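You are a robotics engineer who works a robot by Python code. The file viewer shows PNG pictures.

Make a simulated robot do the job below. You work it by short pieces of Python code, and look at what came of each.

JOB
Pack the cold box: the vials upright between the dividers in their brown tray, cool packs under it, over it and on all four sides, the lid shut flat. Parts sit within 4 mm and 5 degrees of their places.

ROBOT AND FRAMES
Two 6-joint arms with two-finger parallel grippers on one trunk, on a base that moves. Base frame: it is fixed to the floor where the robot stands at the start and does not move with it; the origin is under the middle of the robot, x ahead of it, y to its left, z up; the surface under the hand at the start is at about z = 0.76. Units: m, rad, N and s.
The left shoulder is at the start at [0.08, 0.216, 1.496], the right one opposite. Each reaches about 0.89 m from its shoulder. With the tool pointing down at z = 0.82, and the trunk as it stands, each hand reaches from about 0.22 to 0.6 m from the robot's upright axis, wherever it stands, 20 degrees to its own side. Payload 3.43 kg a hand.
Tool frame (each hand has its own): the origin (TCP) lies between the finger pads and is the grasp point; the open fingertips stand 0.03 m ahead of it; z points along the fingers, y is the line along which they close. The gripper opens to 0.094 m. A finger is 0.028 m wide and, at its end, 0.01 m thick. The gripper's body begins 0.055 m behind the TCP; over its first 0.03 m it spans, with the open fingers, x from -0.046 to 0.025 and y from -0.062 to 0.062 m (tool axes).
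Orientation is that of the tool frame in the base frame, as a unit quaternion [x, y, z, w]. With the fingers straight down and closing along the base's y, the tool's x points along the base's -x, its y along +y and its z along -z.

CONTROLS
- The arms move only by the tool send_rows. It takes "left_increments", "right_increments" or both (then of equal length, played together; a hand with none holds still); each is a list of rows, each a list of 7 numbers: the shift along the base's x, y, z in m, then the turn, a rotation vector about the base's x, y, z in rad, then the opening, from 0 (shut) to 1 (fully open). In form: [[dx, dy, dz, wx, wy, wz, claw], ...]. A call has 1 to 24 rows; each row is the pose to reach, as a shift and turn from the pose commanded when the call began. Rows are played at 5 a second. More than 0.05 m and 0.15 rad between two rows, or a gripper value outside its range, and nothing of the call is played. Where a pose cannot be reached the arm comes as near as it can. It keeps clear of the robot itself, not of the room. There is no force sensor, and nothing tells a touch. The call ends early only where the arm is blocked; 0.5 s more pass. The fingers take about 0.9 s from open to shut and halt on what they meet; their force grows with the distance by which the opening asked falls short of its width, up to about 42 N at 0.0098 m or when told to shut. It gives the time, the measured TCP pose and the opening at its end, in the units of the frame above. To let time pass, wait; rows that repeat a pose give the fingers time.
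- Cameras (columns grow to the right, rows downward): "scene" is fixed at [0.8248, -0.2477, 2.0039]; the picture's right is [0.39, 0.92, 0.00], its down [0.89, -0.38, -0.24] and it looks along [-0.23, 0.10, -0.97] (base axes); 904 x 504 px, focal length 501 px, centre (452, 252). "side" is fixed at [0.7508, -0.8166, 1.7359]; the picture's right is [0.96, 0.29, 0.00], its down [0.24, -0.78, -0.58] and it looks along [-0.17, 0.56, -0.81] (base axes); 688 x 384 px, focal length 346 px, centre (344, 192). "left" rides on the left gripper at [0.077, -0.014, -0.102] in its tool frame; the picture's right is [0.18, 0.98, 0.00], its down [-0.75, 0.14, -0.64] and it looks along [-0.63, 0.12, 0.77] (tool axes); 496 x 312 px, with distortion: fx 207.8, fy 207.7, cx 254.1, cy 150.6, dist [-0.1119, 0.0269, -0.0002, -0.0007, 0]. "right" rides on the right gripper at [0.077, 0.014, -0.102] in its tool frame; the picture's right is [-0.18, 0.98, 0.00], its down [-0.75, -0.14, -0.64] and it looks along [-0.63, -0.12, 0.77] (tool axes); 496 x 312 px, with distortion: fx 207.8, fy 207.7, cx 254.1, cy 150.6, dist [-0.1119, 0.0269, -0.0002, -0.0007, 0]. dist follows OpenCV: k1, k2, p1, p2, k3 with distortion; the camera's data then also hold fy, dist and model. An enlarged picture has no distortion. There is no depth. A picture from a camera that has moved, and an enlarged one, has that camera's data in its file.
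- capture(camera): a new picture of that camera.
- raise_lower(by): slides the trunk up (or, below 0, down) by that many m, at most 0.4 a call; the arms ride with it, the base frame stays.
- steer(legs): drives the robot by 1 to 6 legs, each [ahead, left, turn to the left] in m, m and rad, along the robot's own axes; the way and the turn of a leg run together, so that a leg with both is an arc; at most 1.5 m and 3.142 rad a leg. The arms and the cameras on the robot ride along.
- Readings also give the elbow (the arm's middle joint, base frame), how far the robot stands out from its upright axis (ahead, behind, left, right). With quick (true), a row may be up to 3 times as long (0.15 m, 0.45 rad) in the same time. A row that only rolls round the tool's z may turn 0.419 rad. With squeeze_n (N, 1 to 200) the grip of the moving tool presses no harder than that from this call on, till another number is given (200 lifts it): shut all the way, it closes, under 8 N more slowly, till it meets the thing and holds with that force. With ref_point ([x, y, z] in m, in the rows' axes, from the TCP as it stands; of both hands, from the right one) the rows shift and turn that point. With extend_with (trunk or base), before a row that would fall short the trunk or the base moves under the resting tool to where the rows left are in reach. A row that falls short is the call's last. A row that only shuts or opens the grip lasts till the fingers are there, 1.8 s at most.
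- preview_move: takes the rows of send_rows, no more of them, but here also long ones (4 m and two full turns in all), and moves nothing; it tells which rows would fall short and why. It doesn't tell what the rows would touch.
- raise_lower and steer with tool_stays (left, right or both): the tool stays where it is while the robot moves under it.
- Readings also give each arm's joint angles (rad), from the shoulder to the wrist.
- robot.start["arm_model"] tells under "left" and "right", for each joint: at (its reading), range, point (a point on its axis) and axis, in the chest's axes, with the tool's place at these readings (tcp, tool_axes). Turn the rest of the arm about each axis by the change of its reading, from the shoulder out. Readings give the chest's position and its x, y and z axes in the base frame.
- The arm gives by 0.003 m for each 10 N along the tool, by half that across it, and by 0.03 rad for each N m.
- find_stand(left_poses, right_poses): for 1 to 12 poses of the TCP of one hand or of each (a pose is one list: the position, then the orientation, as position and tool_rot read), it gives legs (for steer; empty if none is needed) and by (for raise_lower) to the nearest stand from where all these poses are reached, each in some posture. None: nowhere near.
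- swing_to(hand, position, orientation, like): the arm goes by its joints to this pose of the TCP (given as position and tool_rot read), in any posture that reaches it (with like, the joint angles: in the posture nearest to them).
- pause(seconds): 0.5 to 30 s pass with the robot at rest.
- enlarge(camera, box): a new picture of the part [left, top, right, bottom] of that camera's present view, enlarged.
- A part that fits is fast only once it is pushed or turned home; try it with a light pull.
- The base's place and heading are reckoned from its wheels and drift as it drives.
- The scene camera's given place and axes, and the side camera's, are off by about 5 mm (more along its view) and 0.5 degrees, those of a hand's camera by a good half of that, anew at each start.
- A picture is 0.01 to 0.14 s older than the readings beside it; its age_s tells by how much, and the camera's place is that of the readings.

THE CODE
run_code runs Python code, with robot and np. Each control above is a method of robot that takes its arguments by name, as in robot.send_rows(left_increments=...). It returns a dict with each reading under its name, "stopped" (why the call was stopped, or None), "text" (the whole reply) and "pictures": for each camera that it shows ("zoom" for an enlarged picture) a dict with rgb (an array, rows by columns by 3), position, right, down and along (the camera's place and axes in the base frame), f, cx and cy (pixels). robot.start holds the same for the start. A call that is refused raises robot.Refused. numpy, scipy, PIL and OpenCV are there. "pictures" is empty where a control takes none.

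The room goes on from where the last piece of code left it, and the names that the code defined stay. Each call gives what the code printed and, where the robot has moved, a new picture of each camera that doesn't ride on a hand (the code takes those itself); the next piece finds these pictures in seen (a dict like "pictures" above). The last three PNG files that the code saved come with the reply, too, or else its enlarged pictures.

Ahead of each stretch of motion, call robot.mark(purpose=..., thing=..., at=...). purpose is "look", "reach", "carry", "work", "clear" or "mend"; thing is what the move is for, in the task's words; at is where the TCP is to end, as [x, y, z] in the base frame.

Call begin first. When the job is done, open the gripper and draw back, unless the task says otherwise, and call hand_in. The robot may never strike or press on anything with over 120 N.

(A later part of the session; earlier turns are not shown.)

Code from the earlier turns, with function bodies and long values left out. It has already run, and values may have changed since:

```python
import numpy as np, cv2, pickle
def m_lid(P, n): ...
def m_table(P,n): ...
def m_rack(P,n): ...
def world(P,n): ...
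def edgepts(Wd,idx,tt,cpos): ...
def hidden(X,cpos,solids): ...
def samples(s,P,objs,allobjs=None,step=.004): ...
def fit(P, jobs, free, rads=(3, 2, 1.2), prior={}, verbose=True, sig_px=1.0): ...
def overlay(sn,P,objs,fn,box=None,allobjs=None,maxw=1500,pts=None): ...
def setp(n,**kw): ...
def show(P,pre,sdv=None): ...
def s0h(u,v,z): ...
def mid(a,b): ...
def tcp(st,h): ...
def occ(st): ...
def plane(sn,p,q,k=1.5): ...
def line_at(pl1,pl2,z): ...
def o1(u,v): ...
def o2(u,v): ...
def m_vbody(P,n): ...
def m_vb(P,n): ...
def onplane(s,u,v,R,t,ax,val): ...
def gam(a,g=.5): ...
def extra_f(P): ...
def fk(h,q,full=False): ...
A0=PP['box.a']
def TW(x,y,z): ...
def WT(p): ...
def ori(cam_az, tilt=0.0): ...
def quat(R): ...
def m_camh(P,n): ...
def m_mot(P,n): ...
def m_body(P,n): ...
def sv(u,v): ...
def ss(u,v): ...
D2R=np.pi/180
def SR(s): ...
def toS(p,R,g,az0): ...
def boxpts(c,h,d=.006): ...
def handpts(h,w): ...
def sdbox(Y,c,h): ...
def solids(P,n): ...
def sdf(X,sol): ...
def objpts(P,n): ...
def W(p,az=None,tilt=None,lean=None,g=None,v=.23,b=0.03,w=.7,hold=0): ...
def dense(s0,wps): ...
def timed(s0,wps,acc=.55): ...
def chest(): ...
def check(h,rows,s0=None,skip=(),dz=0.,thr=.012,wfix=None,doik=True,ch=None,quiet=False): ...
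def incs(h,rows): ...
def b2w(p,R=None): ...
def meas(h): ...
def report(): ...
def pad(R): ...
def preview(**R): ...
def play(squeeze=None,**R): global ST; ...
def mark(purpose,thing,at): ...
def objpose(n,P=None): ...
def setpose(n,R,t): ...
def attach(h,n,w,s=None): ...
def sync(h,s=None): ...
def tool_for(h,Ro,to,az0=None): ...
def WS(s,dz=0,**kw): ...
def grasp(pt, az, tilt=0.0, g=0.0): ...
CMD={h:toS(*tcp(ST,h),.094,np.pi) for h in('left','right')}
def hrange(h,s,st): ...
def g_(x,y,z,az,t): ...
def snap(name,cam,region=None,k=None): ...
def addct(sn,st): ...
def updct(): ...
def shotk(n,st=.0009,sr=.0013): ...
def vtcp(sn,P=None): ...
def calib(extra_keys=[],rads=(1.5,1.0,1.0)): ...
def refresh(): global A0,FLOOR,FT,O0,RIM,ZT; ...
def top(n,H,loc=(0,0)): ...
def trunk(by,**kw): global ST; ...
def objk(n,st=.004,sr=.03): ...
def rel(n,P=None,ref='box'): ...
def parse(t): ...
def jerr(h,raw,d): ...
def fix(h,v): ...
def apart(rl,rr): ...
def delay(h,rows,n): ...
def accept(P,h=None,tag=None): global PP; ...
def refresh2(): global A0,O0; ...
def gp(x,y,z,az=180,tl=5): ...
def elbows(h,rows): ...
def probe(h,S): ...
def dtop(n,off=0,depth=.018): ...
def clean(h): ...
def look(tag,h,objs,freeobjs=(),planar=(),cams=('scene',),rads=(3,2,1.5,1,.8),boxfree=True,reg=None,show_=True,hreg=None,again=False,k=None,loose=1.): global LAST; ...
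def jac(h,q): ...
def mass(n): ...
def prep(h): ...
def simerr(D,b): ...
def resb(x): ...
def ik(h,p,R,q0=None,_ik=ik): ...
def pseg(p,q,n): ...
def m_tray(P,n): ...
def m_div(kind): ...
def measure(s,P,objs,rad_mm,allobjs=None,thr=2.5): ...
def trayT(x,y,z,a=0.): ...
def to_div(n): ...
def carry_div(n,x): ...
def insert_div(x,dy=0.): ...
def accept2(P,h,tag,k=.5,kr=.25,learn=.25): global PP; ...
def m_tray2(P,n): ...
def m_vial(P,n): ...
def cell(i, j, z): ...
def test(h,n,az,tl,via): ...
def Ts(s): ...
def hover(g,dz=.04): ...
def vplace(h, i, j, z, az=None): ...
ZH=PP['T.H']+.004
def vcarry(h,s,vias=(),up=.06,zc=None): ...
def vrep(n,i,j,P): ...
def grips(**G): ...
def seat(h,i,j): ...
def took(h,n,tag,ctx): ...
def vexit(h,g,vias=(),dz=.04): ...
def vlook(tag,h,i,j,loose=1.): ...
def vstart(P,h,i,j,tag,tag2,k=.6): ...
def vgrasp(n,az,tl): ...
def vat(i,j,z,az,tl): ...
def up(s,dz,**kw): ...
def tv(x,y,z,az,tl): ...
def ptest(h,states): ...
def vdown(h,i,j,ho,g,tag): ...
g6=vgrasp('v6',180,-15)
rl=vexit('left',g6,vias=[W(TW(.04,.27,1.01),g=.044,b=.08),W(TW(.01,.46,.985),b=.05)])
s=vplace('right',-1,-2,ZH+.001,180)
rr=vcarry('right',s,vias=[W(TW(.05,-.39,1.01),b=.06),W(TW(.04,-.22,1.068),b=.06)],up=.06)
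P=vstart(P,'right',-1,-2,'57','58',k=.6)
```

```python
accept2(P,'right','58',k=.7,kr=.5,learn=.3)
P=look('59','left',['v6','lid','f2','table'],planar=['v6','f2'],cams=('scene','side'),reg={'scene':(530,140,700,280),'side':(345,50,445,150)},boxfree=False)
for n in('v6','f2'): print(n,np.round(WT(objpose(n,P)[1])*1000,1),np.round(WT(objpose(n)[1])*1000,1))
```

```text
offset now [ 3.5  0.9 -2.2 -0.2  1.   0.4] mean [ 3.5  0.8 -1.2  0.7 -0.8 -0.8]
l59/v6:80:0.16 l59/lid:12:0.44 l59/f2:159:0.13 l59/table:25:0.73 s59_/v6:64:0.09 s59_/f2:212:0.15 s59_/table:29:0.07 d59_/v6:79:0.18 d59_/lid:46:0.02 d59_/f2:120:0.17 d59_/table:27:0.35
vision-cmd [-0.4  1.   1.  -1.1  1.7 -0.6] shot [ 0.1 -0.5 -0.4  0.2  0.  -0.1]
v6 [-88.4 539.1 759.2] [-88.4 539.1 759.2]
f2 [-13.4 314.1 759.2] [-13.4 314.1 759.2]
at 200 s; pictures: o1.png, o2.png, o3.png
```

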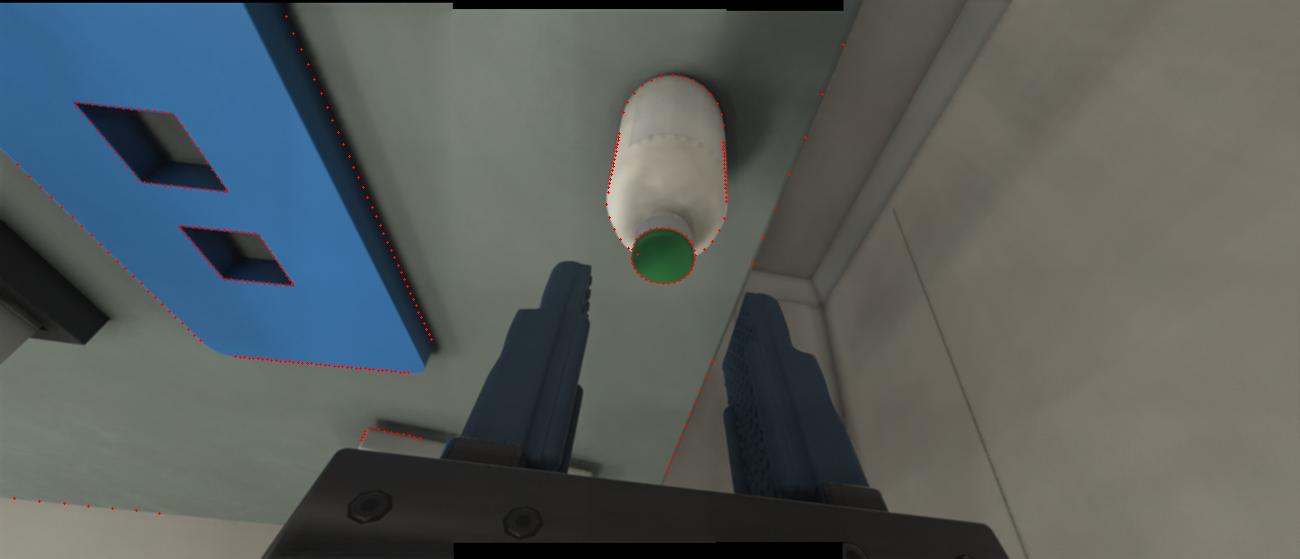

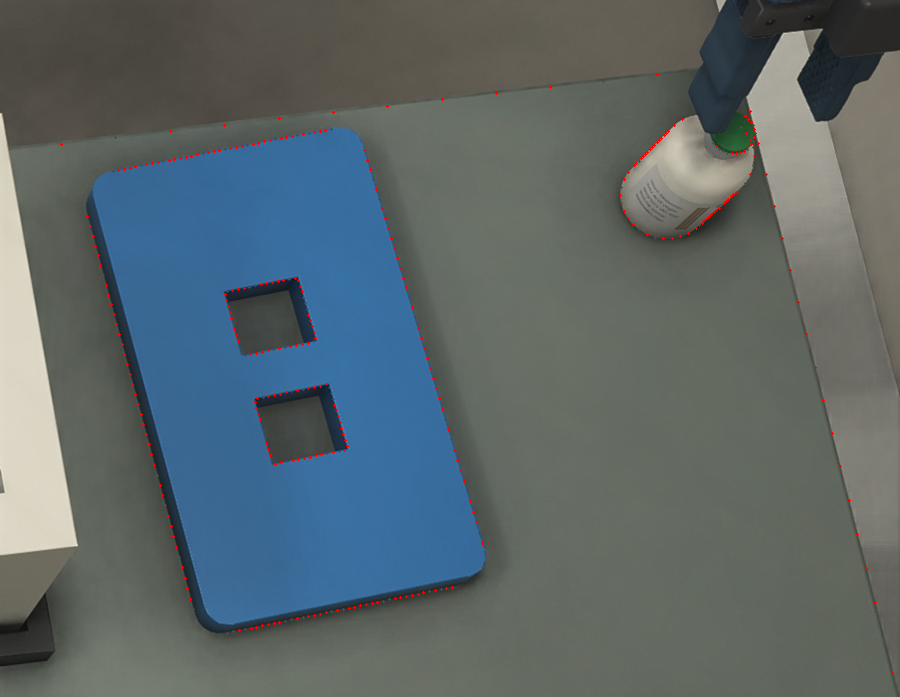

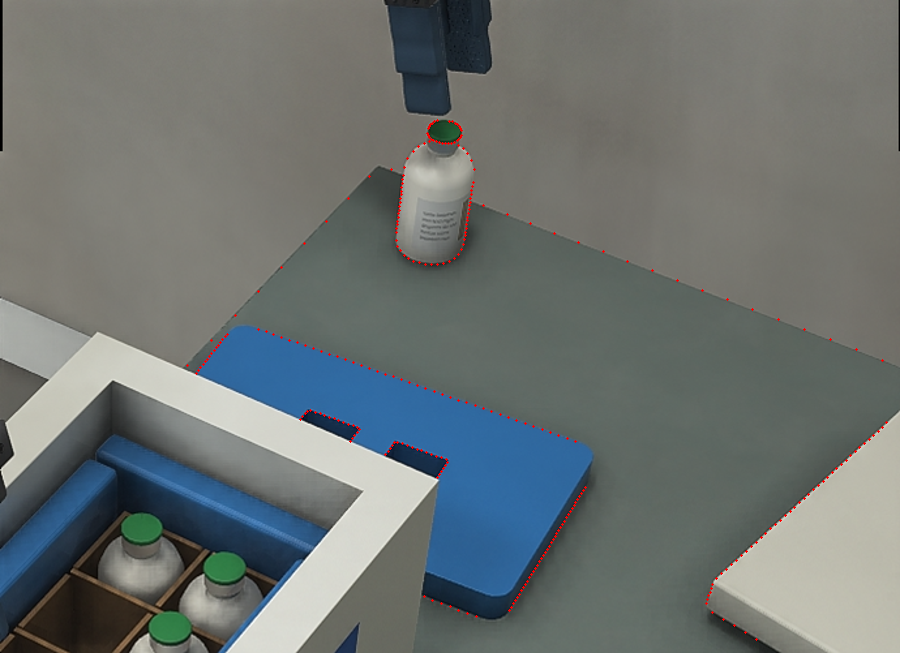

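```python
accept2(P,'left','59',k=.5,kr=.5,learn=.1)
g6=vgrasp('v6',180,-15)
P=vdown('right',-1,-2,'left',g6,'60')
```

```text
offset now [-1.1 -0.  -1.9  1.2  2.4 -4.2] mean [-0.8 -1.1 -2.9  2.   0.9 -4.1]
right: 6 rows; held-tray 0.1@5, held-pl1 7.0@0, held-ps1 7.2@0, held-v3 5.2@4, fing-ps1 5.0@5, held-f1 3.1@5, tip-tray 7.8@5
   ik err 0.0@0 ext 0.395..0.436 q6 min -1.587@0 q7 0.74..0.76 q5 -0.18..-0.18 q1 -0.76..-0.76 q2 -0.36
left: 6 rows; 
   ik err 0.0@3 ext 0.523..0.553 q6 min -1.546@0 q7 -1.32..-1.29 q5 0.25..0.25 q1 1.29..1.29 q2 -0.00
left T [-0.0955  0.5396  0.8668] az 179.9 tilt -15.0 w 0.0441 | read-cmd mm/mrad [ 0.8  0.3  0.4 -2.1  0.1  3.3]
right T [-0.0328 -0.0775  0.9199] az 180.0 tilt -14.8 w 0.0213 | read-cmd mm/mrad [ 0.7 -0.2  1.9 -0.3  1.2  4.2]
t 201.9 chest z 1.4889 stopped: None
r60/box:106:0.13 r60/tray:166:0.13 r60/pl2:10:0.31 r60/ps1:4:0.12 r60/ps2:10:0.13 r60/v1:9:0.07 s60_/box:282:0.05 s60_/tray:393:0.06 s60_/pl1:36:0.08 s60_/pl2:42:0.06 s60_/ps1:51:0.18 s60_/ps2:43:0.04 s60_/v1:20:0.05 d60_/box:361:0.11 d60_/tray:280:0.16 d60_/pl1:23:0.17 d60_/pl2:40:0.05 d60_/ps2:35:0.48 d60_/v1:12:0.08
box shift [-0. -0.] 0.03
vision-cmd [-0.9  0.4  0.7 -2.2  0.3  2.7] shot [ 0.9 -1.2  0.1 -0.5 -0.4  2.2]
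in-hand change (sigmas) [-0.  -0.3  0.1  0.3  0.  -0.1]
v1 bottom-cell mm [-0.7 -0.6  3.5] axis lean deg [0.04 0.18]
tray in box mm [-0.1  0.3 48.6] yaw,pitch,roll deg [89.99  0.1  -0.11]
at 202 s; pictures: scene, side, o1.png, o2.png, o3.png
```

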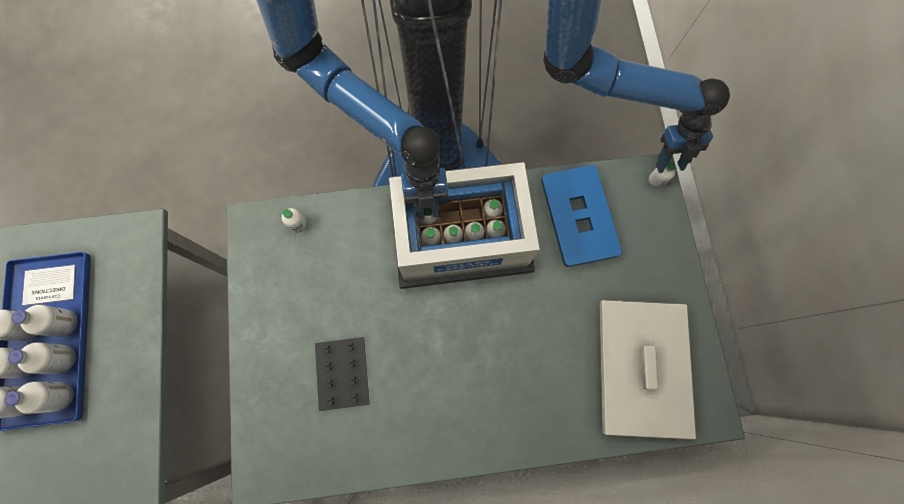

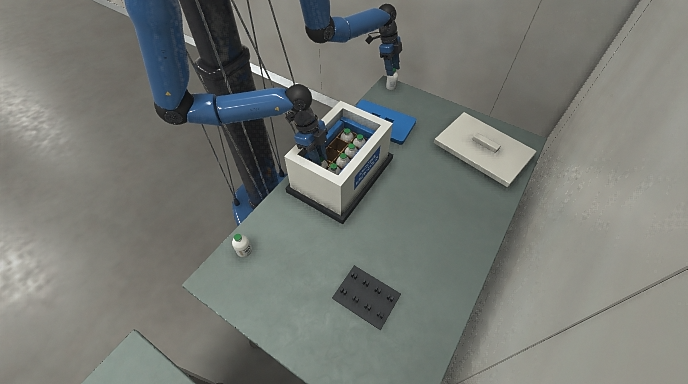

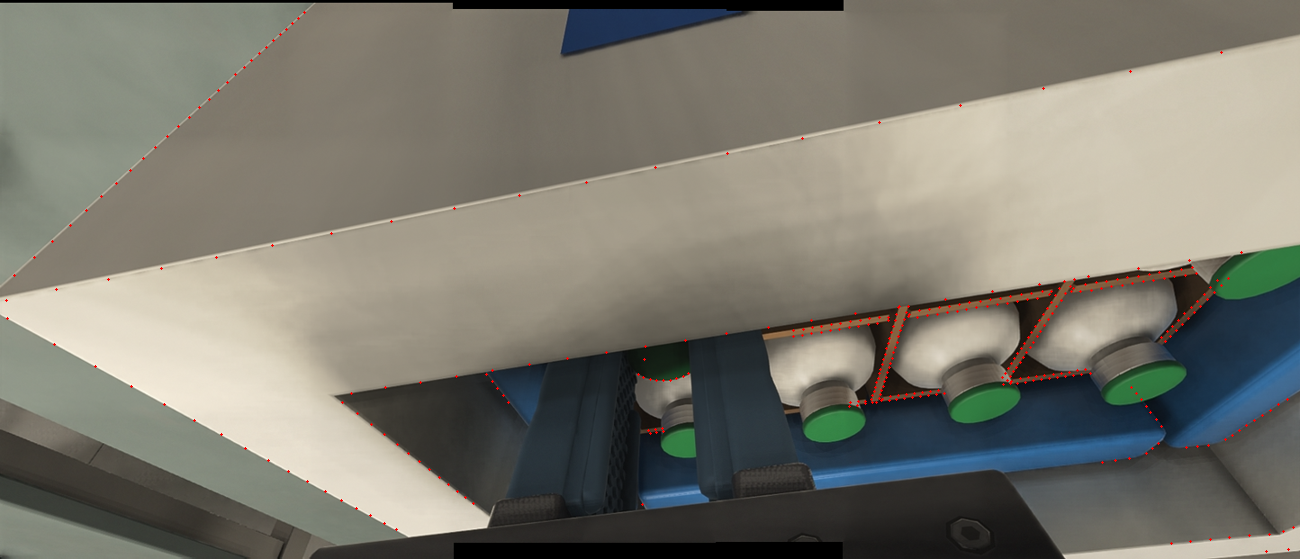

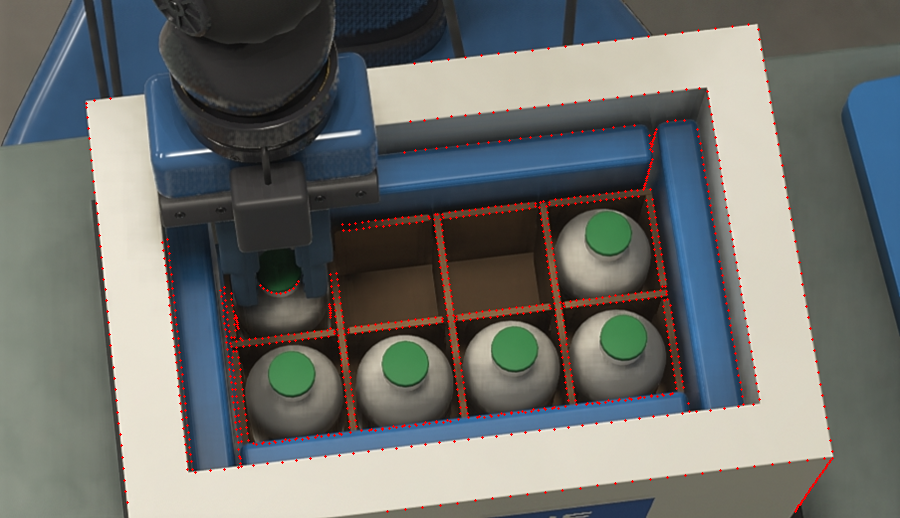

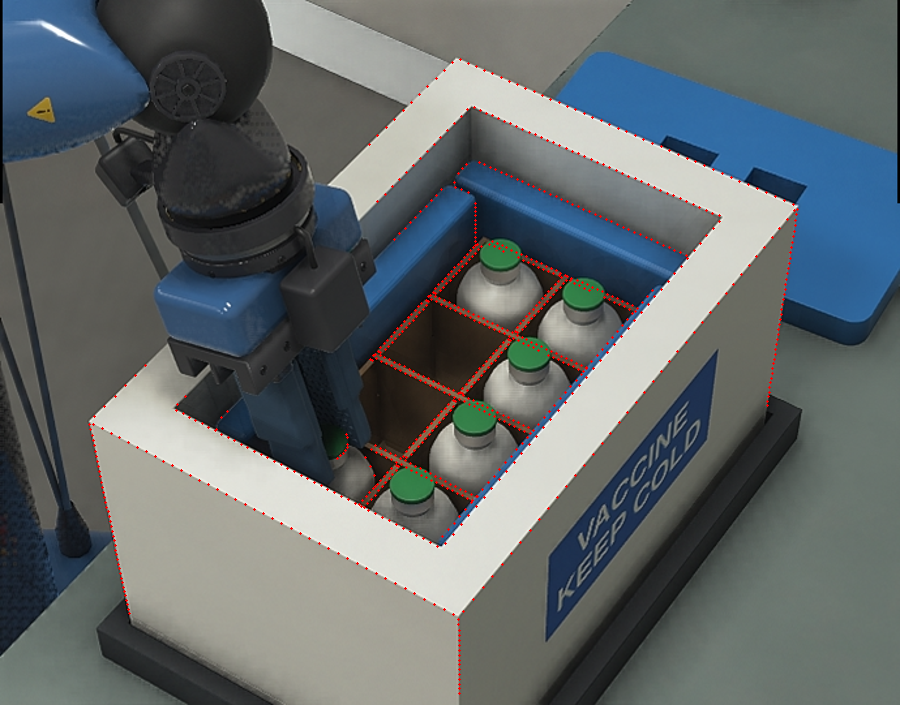

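```python
accept2(P,'right','60',k=.3,kr=.3,learn=.15)
mark('clear','vial',CMD['right'][:3])
grips(right=.028,left=0.)
seat('right',-1,-2)
took('left','v6','61',['f2'])
g2=vgrasp('v2',270,-15); c=CMD['right']
rr=timed(c,[W(c[:3]+[0,0,.03],v=.15,b=.01),W(np.r_[c[:2],1.0],b=.03),W(TW(.05,-.25,1.0),az=A0+205*D2R,g=.044,b=.08),W(TW(.02,-.40,.955),az=A0+248*D2R,b=.05),WS(g2,dz=.062,g=.044,b=.02),WS(g2,dz=.04,v=.12)])
s=vplace('left',-1,1,ZH+.001,180); print(Ts(s))
rl=vcarry('left',s,vias=[W(TW(.02,.42,1.0),b=.06),W(TW(.03,.21,1.068),b=.06)],up=.05)
print(len(rl),len(rr)); check('left',rl); check('right',rr); apart(rl,rr); print(elbows('left',rl)[:,:2].round(3).T); print(elbows('right',rr)[:,:2].round(3).T); print(preview(left=rl,right=rr))
```

```text
offset now [ 2.6  1.2 -1.2 -2.   0.4  2.5] mean [ 3.5  0.8 -1.5  0.4 -0.2 -0.5]
left T [-0.0949  0.5395  0.8676] az 179.9 tilt -14.9 w 0.021 | read-cmd mm/mrad [ 1.1  0.1  1.2 -2.1  2.1  3.6]
right T [-0.0328 -0.0776  0.9196] az 180.1 tilt -14.9 w 0.0284 | read-cmd mm/mrad [ 0.9 -0.4  1.1  2.  -0.4  1.5]
t 203.9 chest z 1.4889 stopped: None
l61/v6:52:0.21 l61/f2:150:0.16
vision-cmd [ 0.6  1.2 -0.1 -2.1  1.5  0.4] shot [ 0.9 -0.6  0.6  0.2  0.6  0.1]
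offset now [-0.4  0.6 -2.5 -0.5  3.1 -3.7] mean [-0.8 -1.  -2.8  1.9  1.  -4.1]
in hand [ 20.2  -0.9 105.5]
[-33.5  26.5 990.1 180.  -14.9  -0.    0. ]
19 16
left: 19 rows; held-table 3.2@0, body-otherhand 5.4@16, fing-otherhand 31.2@17, held-otherhand 37.8@15, tip-otherhand 36.6@17, held-pl1 7.1@16, held-tray 5.0@18, held-v5 9.2@18, held-v7 8.8@18
   ik err 0.0@15 ext 0.306..0.545 q6 min -1.936@14 q7 -1.31..0.78 q5 -0.20..0.25 q1 -0.81..1.29 q2 -0.33
right: 16 rows; tip-tray 11.4@0, tip-pl1 11.1@0, tip-ps1 6.2@0, tip-v1 2.9@0, fing-pl1 11.3@0, fing-ps1 7.1@0
   ik err 0.0@5 ext 0.361..0.486 q6 min -1.898@13 q7 -2.51..0.76 q5 -0.18..0.27 q1 -0.76..0.96 q2 -0.38
hands apart min 0.382 @18
[[0.091 0.089 0.086 0.082 0.078 0.072 0.06  0.042 0.025 0.015 0.007 0.002 0.005 0.02  0.04  0.036 0.03  0.027 0.026]
 [0.253 0.248 0.232 0.22  0.214 0.208 0.199 0.191 0.192 0.2   0.213 0.229 0.246 0.256 0.255 0.262 0.268 0.271 0.272]]
[[ 0.012  0.012  0.006 -0.012 -0.014 -0.001  0.016  0.033  0.048  0.062  0.075  0.08   0.077  0.069  0.067  0.067]
 [-0.28  -0.28  -0.274 -0.259 -0.235 -0.214 -0.202 -0.199 -0.2   -0.205 -0.212 -0.216 -0.212 -0.203 -0.197 -0.197]]
every row is in reach
at 204 s; pictures: scene, side, o1.png
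```

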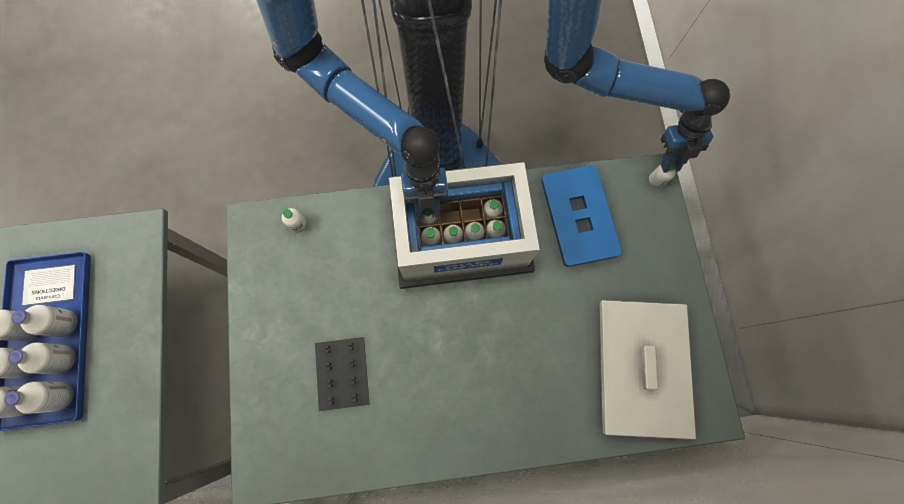

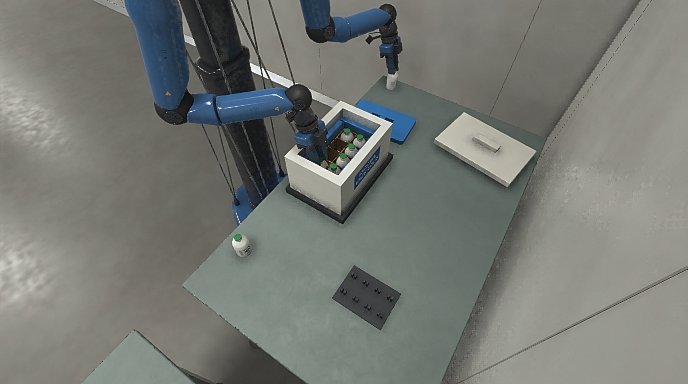

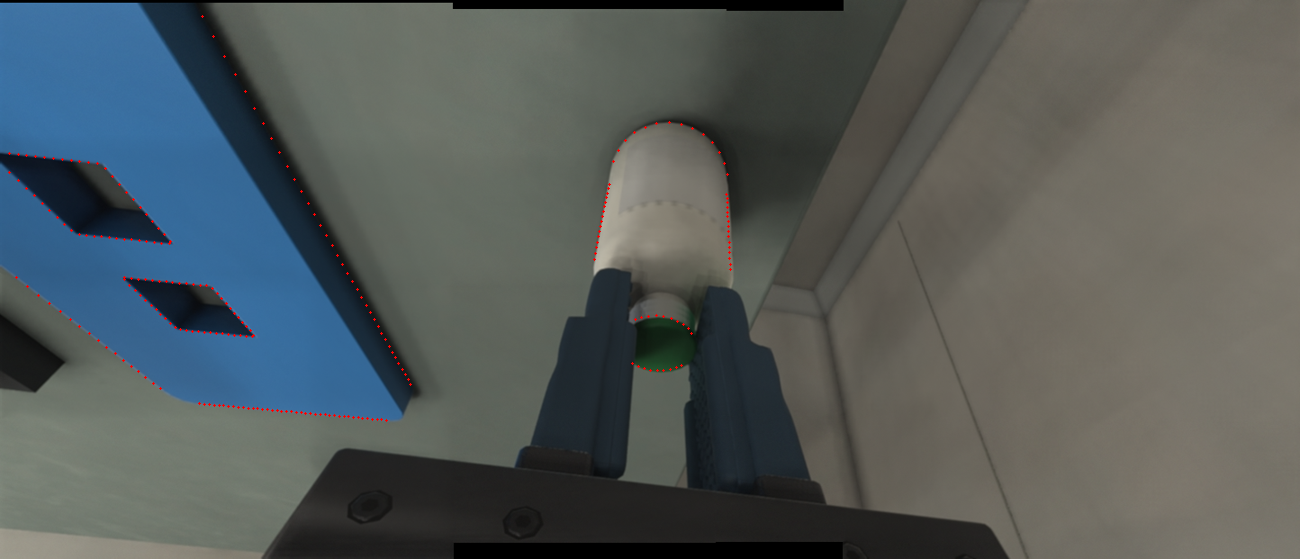

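```python
mark('carry','vial',vplace('left',-1,1,.003,180)[:3])
play(left=rl,right=rr)
P=vlook('62','left',-1,1)
```

```text
left T [-0.0314  0.0264  0.9906] az 179.9 tilt -14.9 w 0.021 | read-cmd mm/mrad [ 2.  -0.7  0.5 -2.6  0.6  3.6]
right T [-0.0811 -0.4248  0.9079] az 270.2 tilt -15.0 w 0.0435 | read-cmd mm/mrad [ 1.1 -1.3  1.5  3.6  0.3 -3.5]
t 208.1 chest z 1.4879 stopped: None
l62/box:244:0.11 l62/tray:244:0.17 l62/pl1:40:0.03 l62/pl2:32:0.42 l62/ps1:35:0.09 l62/ps2:32:0.40 l62/v6:44:0.23 s62_/box:287:0.06 s62_/tray:407:0.06 s62_/pl1:51:0.09 s62_/pl2:42:0.06 s62_/ps1:85:0.12 s62_/ps2:43:0.05 s62_/v6:47:0.20 d62_/box:373:0.09 d62_/tray:273:0.18 d62_/pl1:33:0.12 d62_/pl2:40:0.04 d62_/ps2:30:0.49 d62_/v6:50:0.17
box shift [-0. -0.] -0.06
vision-cmd [-0.3 -0.4  0.2 -1.4 -1.   1.4] shot [ 0.1 -0.6  0.2 -0.8  0.9 -0.1]
in-hand change (sigmas) [-0.1 -0.6 -0.1  0.6  0.3 -0.2]
v6 bottom-cell mm [-0.4 -0.9 75.7] axis lean deg [0.18 0.18]
tray in box mm [-0.1  0.4 48.6] yaw,pitch,roll deg [90.05  0.1  -0.11]
at 208 s; pictures: scene, side, o1.png, o2.png, o3.png
```

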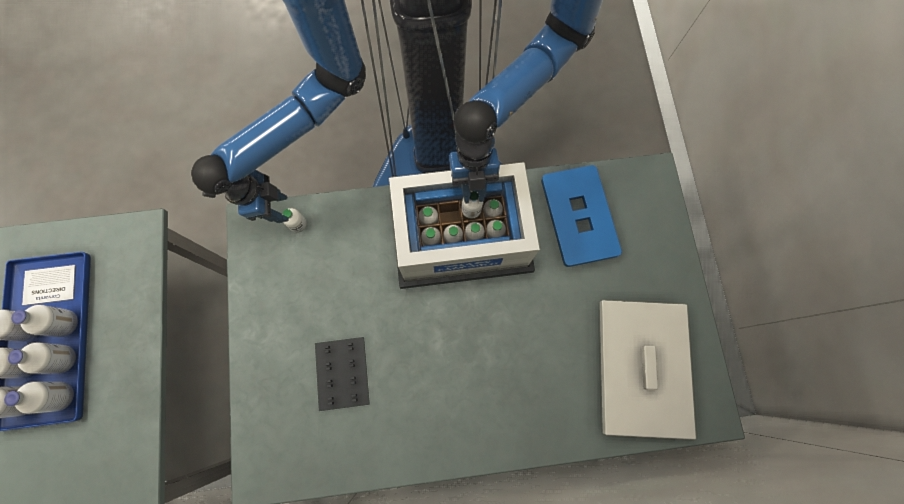

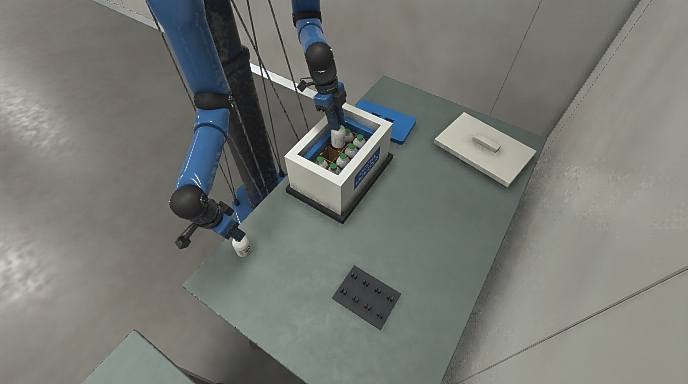

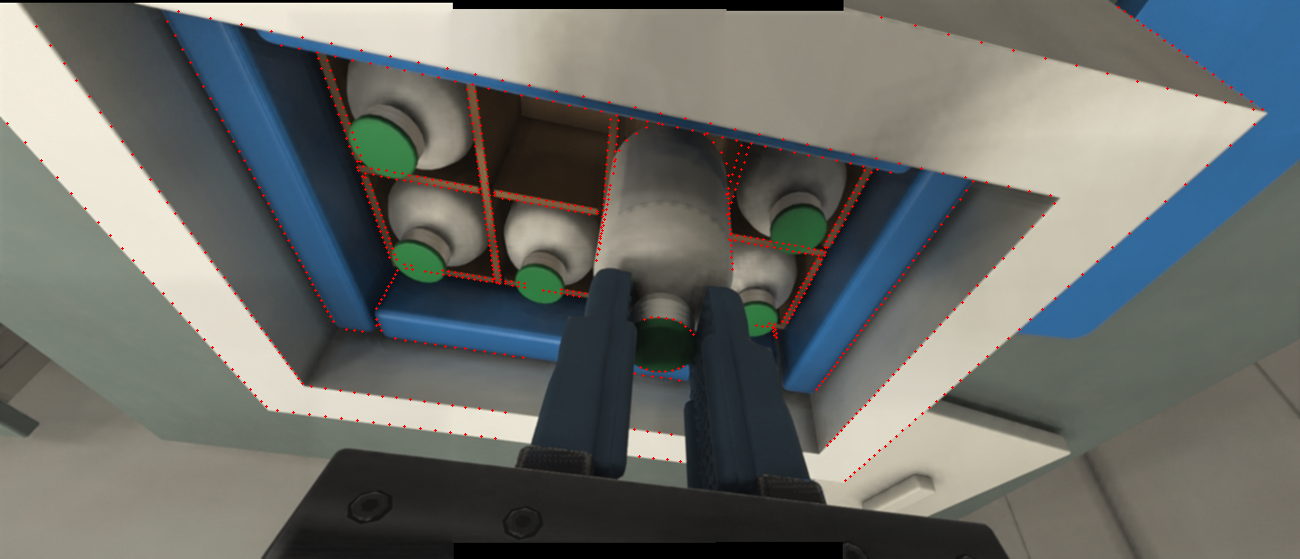

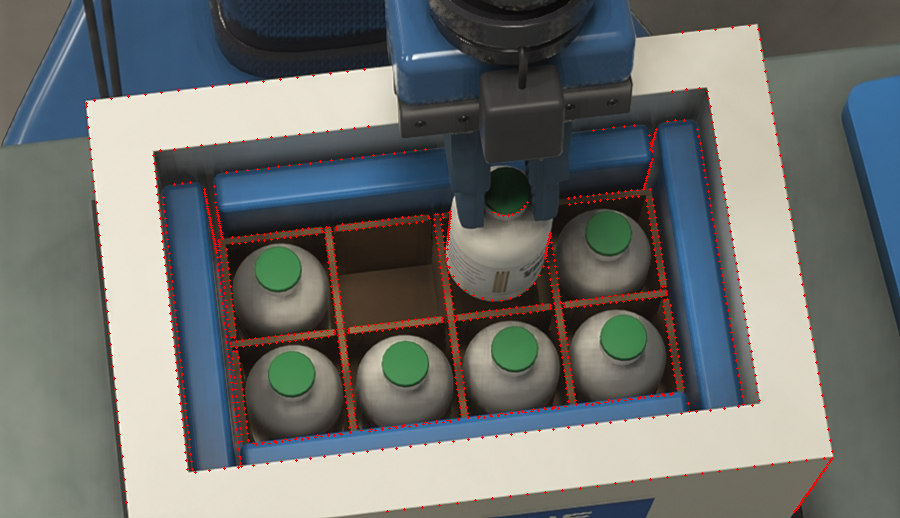

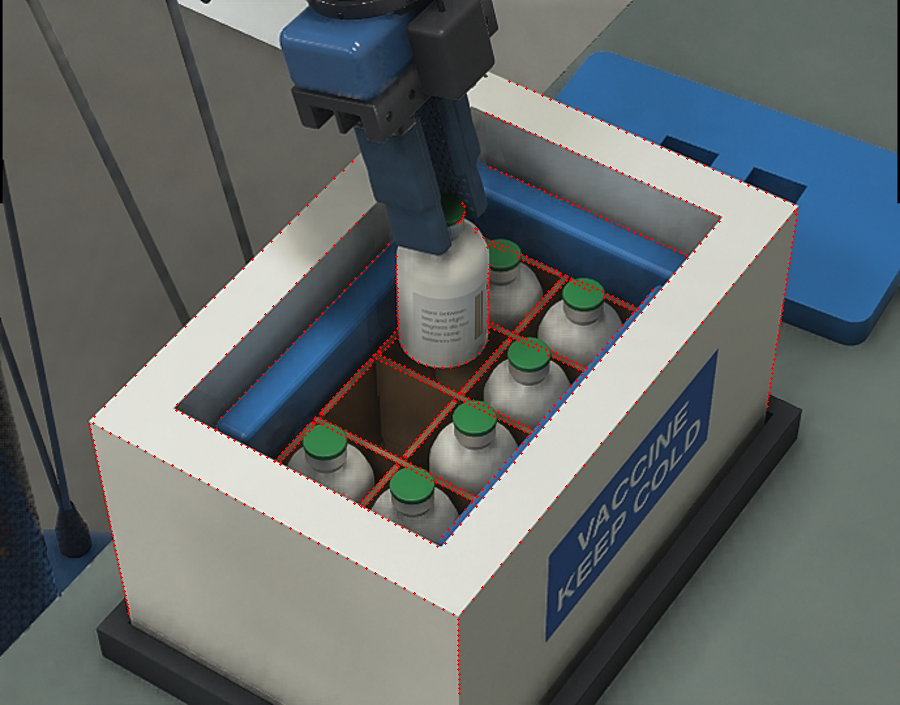

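```python
P=vstart(P,'left',-1,1,'62','63',k=.6)
```

```text
offset now [-1.1 -1.4 -2.6  0.5  0.  -2.7] mean [-0.8 -0.7 -2.8  1.6  1.3 -4. ]
[-33.7   26.3  990.3  180.   -14.9    0.04   0.  ] [-33.8   26.7  987.9  180.   -15.2   -0.11   0.  ]
left: 4 rows; held-tray 0.9@3, held-v7 4.9@3
left T [-0.0332  0.0275  0.9741] az 179.9 tilt -14.9 w 0.021 | read-cmd mm/mrad [ 0.8  0.6 -0.8 -1.5  4.8  5.4]
right T [-0.0807 -0.4245  0.908 ] az 270.3 tilt -15.0 w 0.0435 | read-cmd mm/mrad [ 1.2 -1.   1.6  3.6  0.3 -3.5]
t 209.2 chest z 1.4879 stopped: None
l63/box:222:0.16 l63/tray:219:0.14 l63/pl1:40:0.25 l63/pl2:28:0.25 l63/ps1:34:0.15 l63/ps2:29:0.41 l63/v6:47:0.37 s63_/box:290:0.06 s63_/tray:406:0.06 s63_/pl1:41:0.08 s63_/pl2:42:0.07 s63_/ps1:85:0.11 s63_/ps2:43:0.05 s63_/v6:49:0.12 d63_/box:369:0.08 d63_/tray:274:0.17 d63_/pl1:30:0.10 d63_/pl2:40:0.05 d63_/ps2:30:0.48 d63_/v6:44:0.13
box shift [0. 0.] -0.02
vision-cmd [ 0.2  1.  -0.2  0.4  5.   4.1] shot [-0.3 -0.7  0.2 -1.3  0.6 -1.1]
in-hand change (sigmas) [ 0.  -0.1 -0.   0.8 -0.1 -0.2]
v6 bottom-cell mm [-0.6  0.3 60.2] axis lean deg [0.15 0.54]
tray in box mm [-0.1  0.4 48.6] yaw,pitch,roll deg [90.09  0.1  -0.11]
at 209 s; pictures: scene, side, o1.png, o2.png, o3.png
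```

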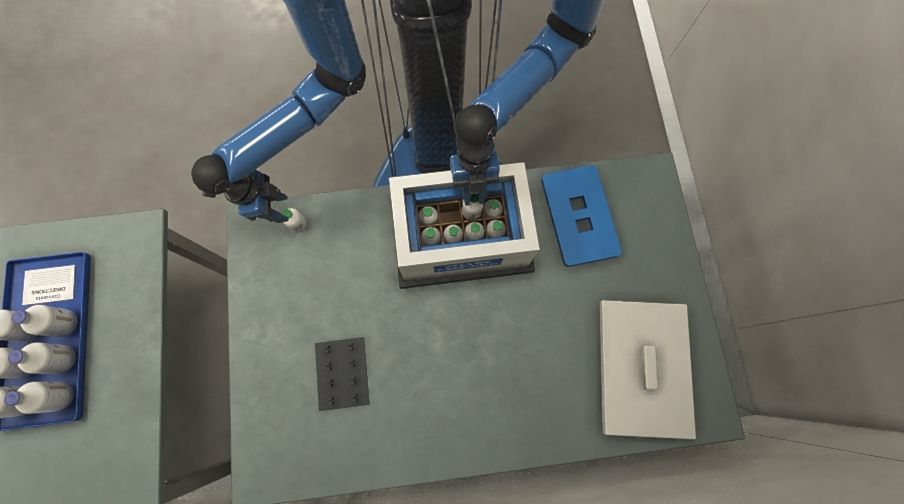

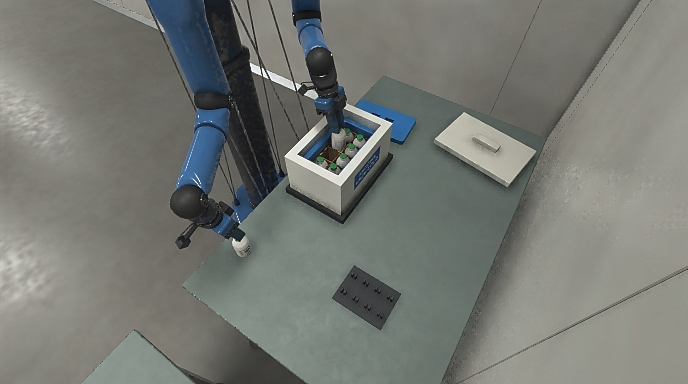

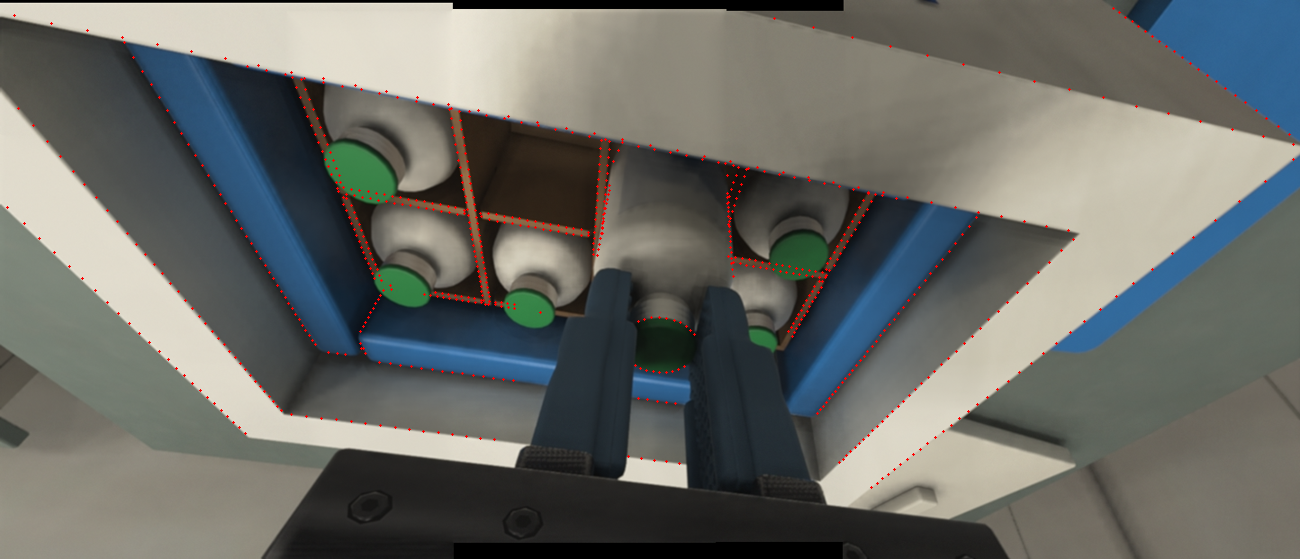

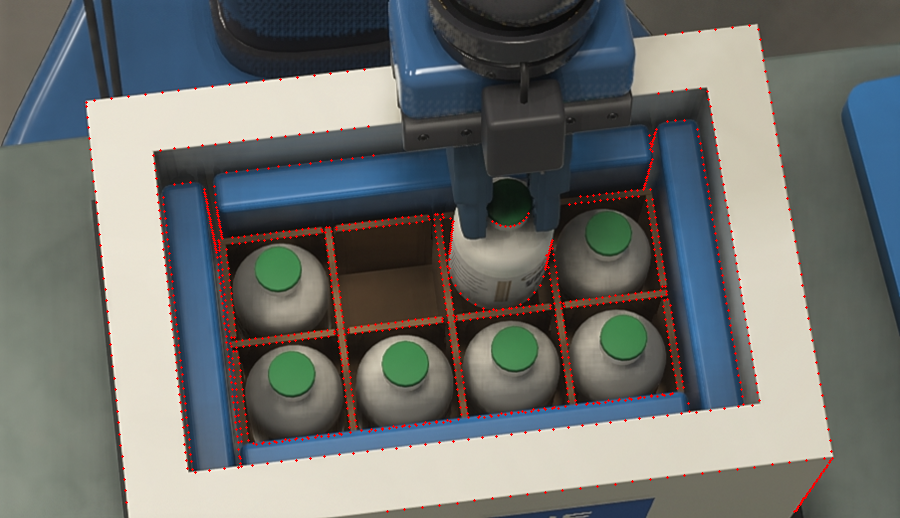

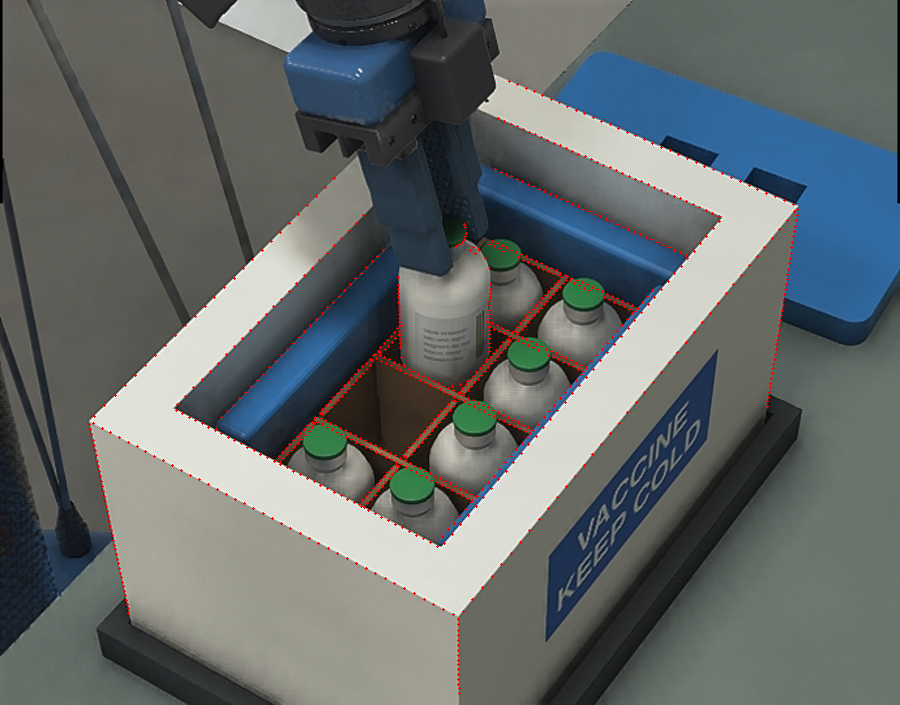

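```python
accept2(P,'left','63',k=.6,kr=.4,learn=.3)
P=look('64','right',['v2','box','table'],planar=['v2'],cams=('scene','side'),reg={'scene':(220,180,340,270),'side':(195,205,285,290)},boxfree=False)
for n in('v2',): print(n,np.round(WT(objpose(n,P)[1])*1000,1),np.round(WT(objpose(n)[1])*1000,1))
```

```text
offset now [-0.7 -0.1 -2.9  1.4  5.7  0.7] mean [-0.8 -0.9 -2.7  1.3  1.  -3.7]
r64/v2:80:0.12 r64/box:6:0.66 r64/table:7:1.74 s64_/v2:67:0.07 s64_/table:16:0.30 d64_/v2:43:0.07 d64_/table:10:0.65
vision-cmd [-0.1 -1.1  1.7  3.5  1.1 -1.2] shot [-0.3 -0.2  0.9 -0.  -0.1  0.2]
v2 [ -82.  -416.2  759.2] [ -82.  -416.2  759.2]
at 209 s; pictures: o1.png, o2.png, o3.png
```

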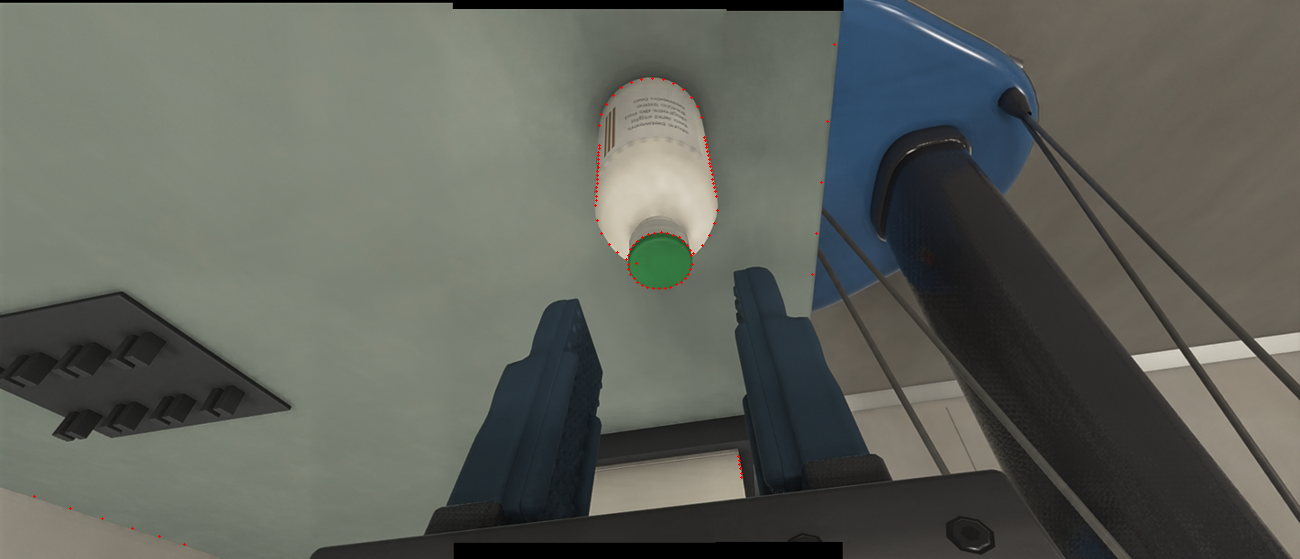

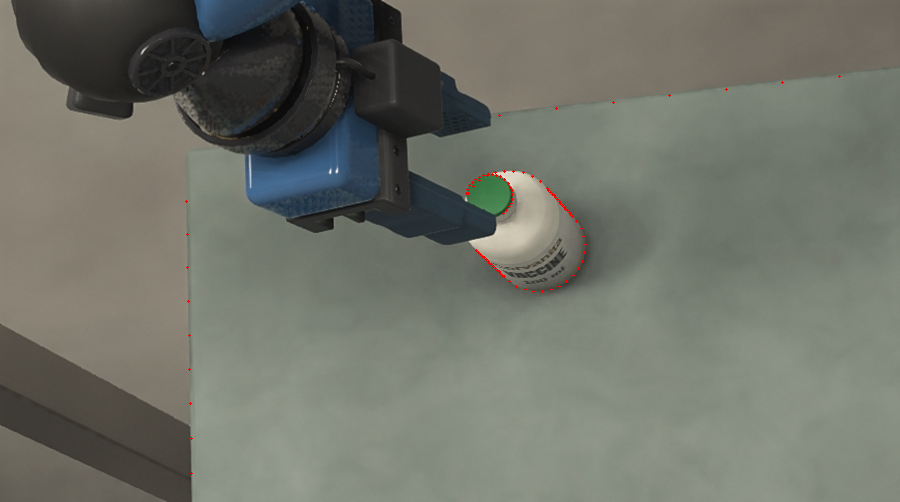

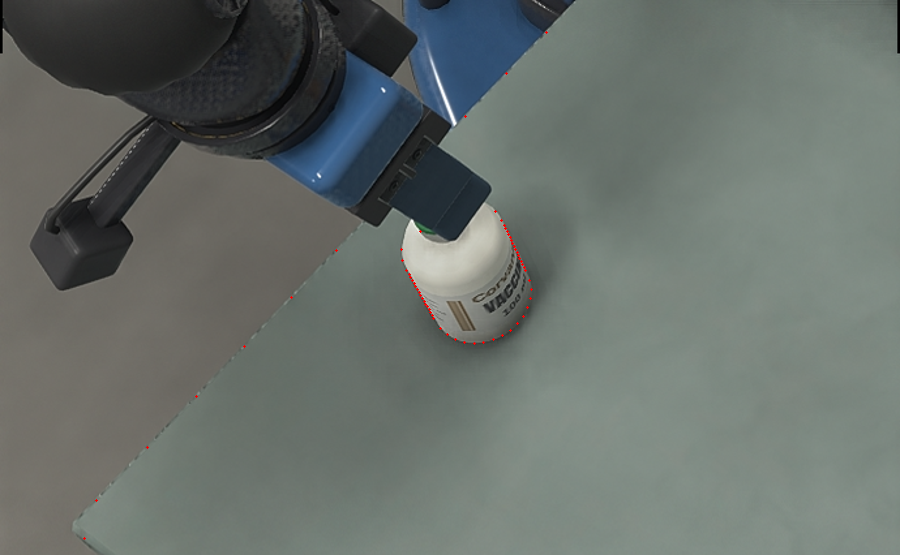

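```python
accept2(P,'right','64',k=.5,kr=.5,learn=.05)
g2=vgrasp('v2',270,-15)
P=vdown('left',-1,1,'right',g2,'65')
```

```text
offset now [ 3.2 -0.2  0.2  3.2  1.  -0.7] mean [ 3.4  0.9 -1.5  0.  -0.1 -0. ]
left: 6 rows; held-tray 0.1@5, held-pl1 7.1@0, held-v5 5.3@4, held-v7 4.7@0, held-f1 3.0@5, tip-tray 7.8@5
   ik err 0.0@0 ext 0.400..0.442 q6 min -1.606@0 q7 0.79..0.83 q5 -0.20..-0.19 q1 -0.82..-0.81 q2 -0.33
right: 6 rows; 
   ik err 0.0@3 ext 0.485..0.518 q6 min -1.842@0 q7 -2.53..-2.52 q5 0.15..0.15 q1 0.96..0.96 q2 -0.16
left T [-0.0334  0.0245  0.9197] az 179.9 tilt -15.3 w 0.021 | read-cmd mm/mrad [-0.4 -1.8  2.  -2.1 -5.1  6. ]
right T [-0.0796 -0.423   0.8664] az 270.3 tilt -15.0 w 0.0435 | read-cmd mm/mrad [ 2.6  0.2 -0.   5.1  0.3 -3.5]
t 210.9 chest z 1.4879 stopped: None
l65/box:118:0.19 l65/tray:106:0.14 l65/pl2:4:0.60 l65/ps1:25:0.02 l65/ps2:21:0.33 l65/v6:9:0.06 s65_/box:289:0.04 s65_/tray:384:0.06 s65_/pl1:40:0.08 s65_/pl2:42:0.07 s65_/ps1:85:0.12 s65_/ps2:43:0.05 s65_/v6:18:0.10 d65_/box:357:0.07 d65_/tray:268:0.16 d65_/pl1:25:0.09 d65_/pl2:40:0.05 d65_/ps2:28:0.50 d65_/v6:12:0.06
box shift [-0.1  0. ] -0.01
vision-cmd [-1.1 -1.7  0.6 -1.6 -3.8  2.5] shot [-0.   0.6 -0.5 -0.2  0.9 -1.5]
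in-hand change (sigmas) [-0.   0.1  0.  -0.1 -0.   0. ]
v6 bottom-cell mm [-0.  -1.3  3.7] axis lean deg [-0.27 -0.31]
tray in box mm [ 0.   0.3 48.6] yaw,pitch,roll deg [90.07  0.1  -0.11]
at 211 s; pictures: scene, side, o1.png, o2.png, o3.png
```

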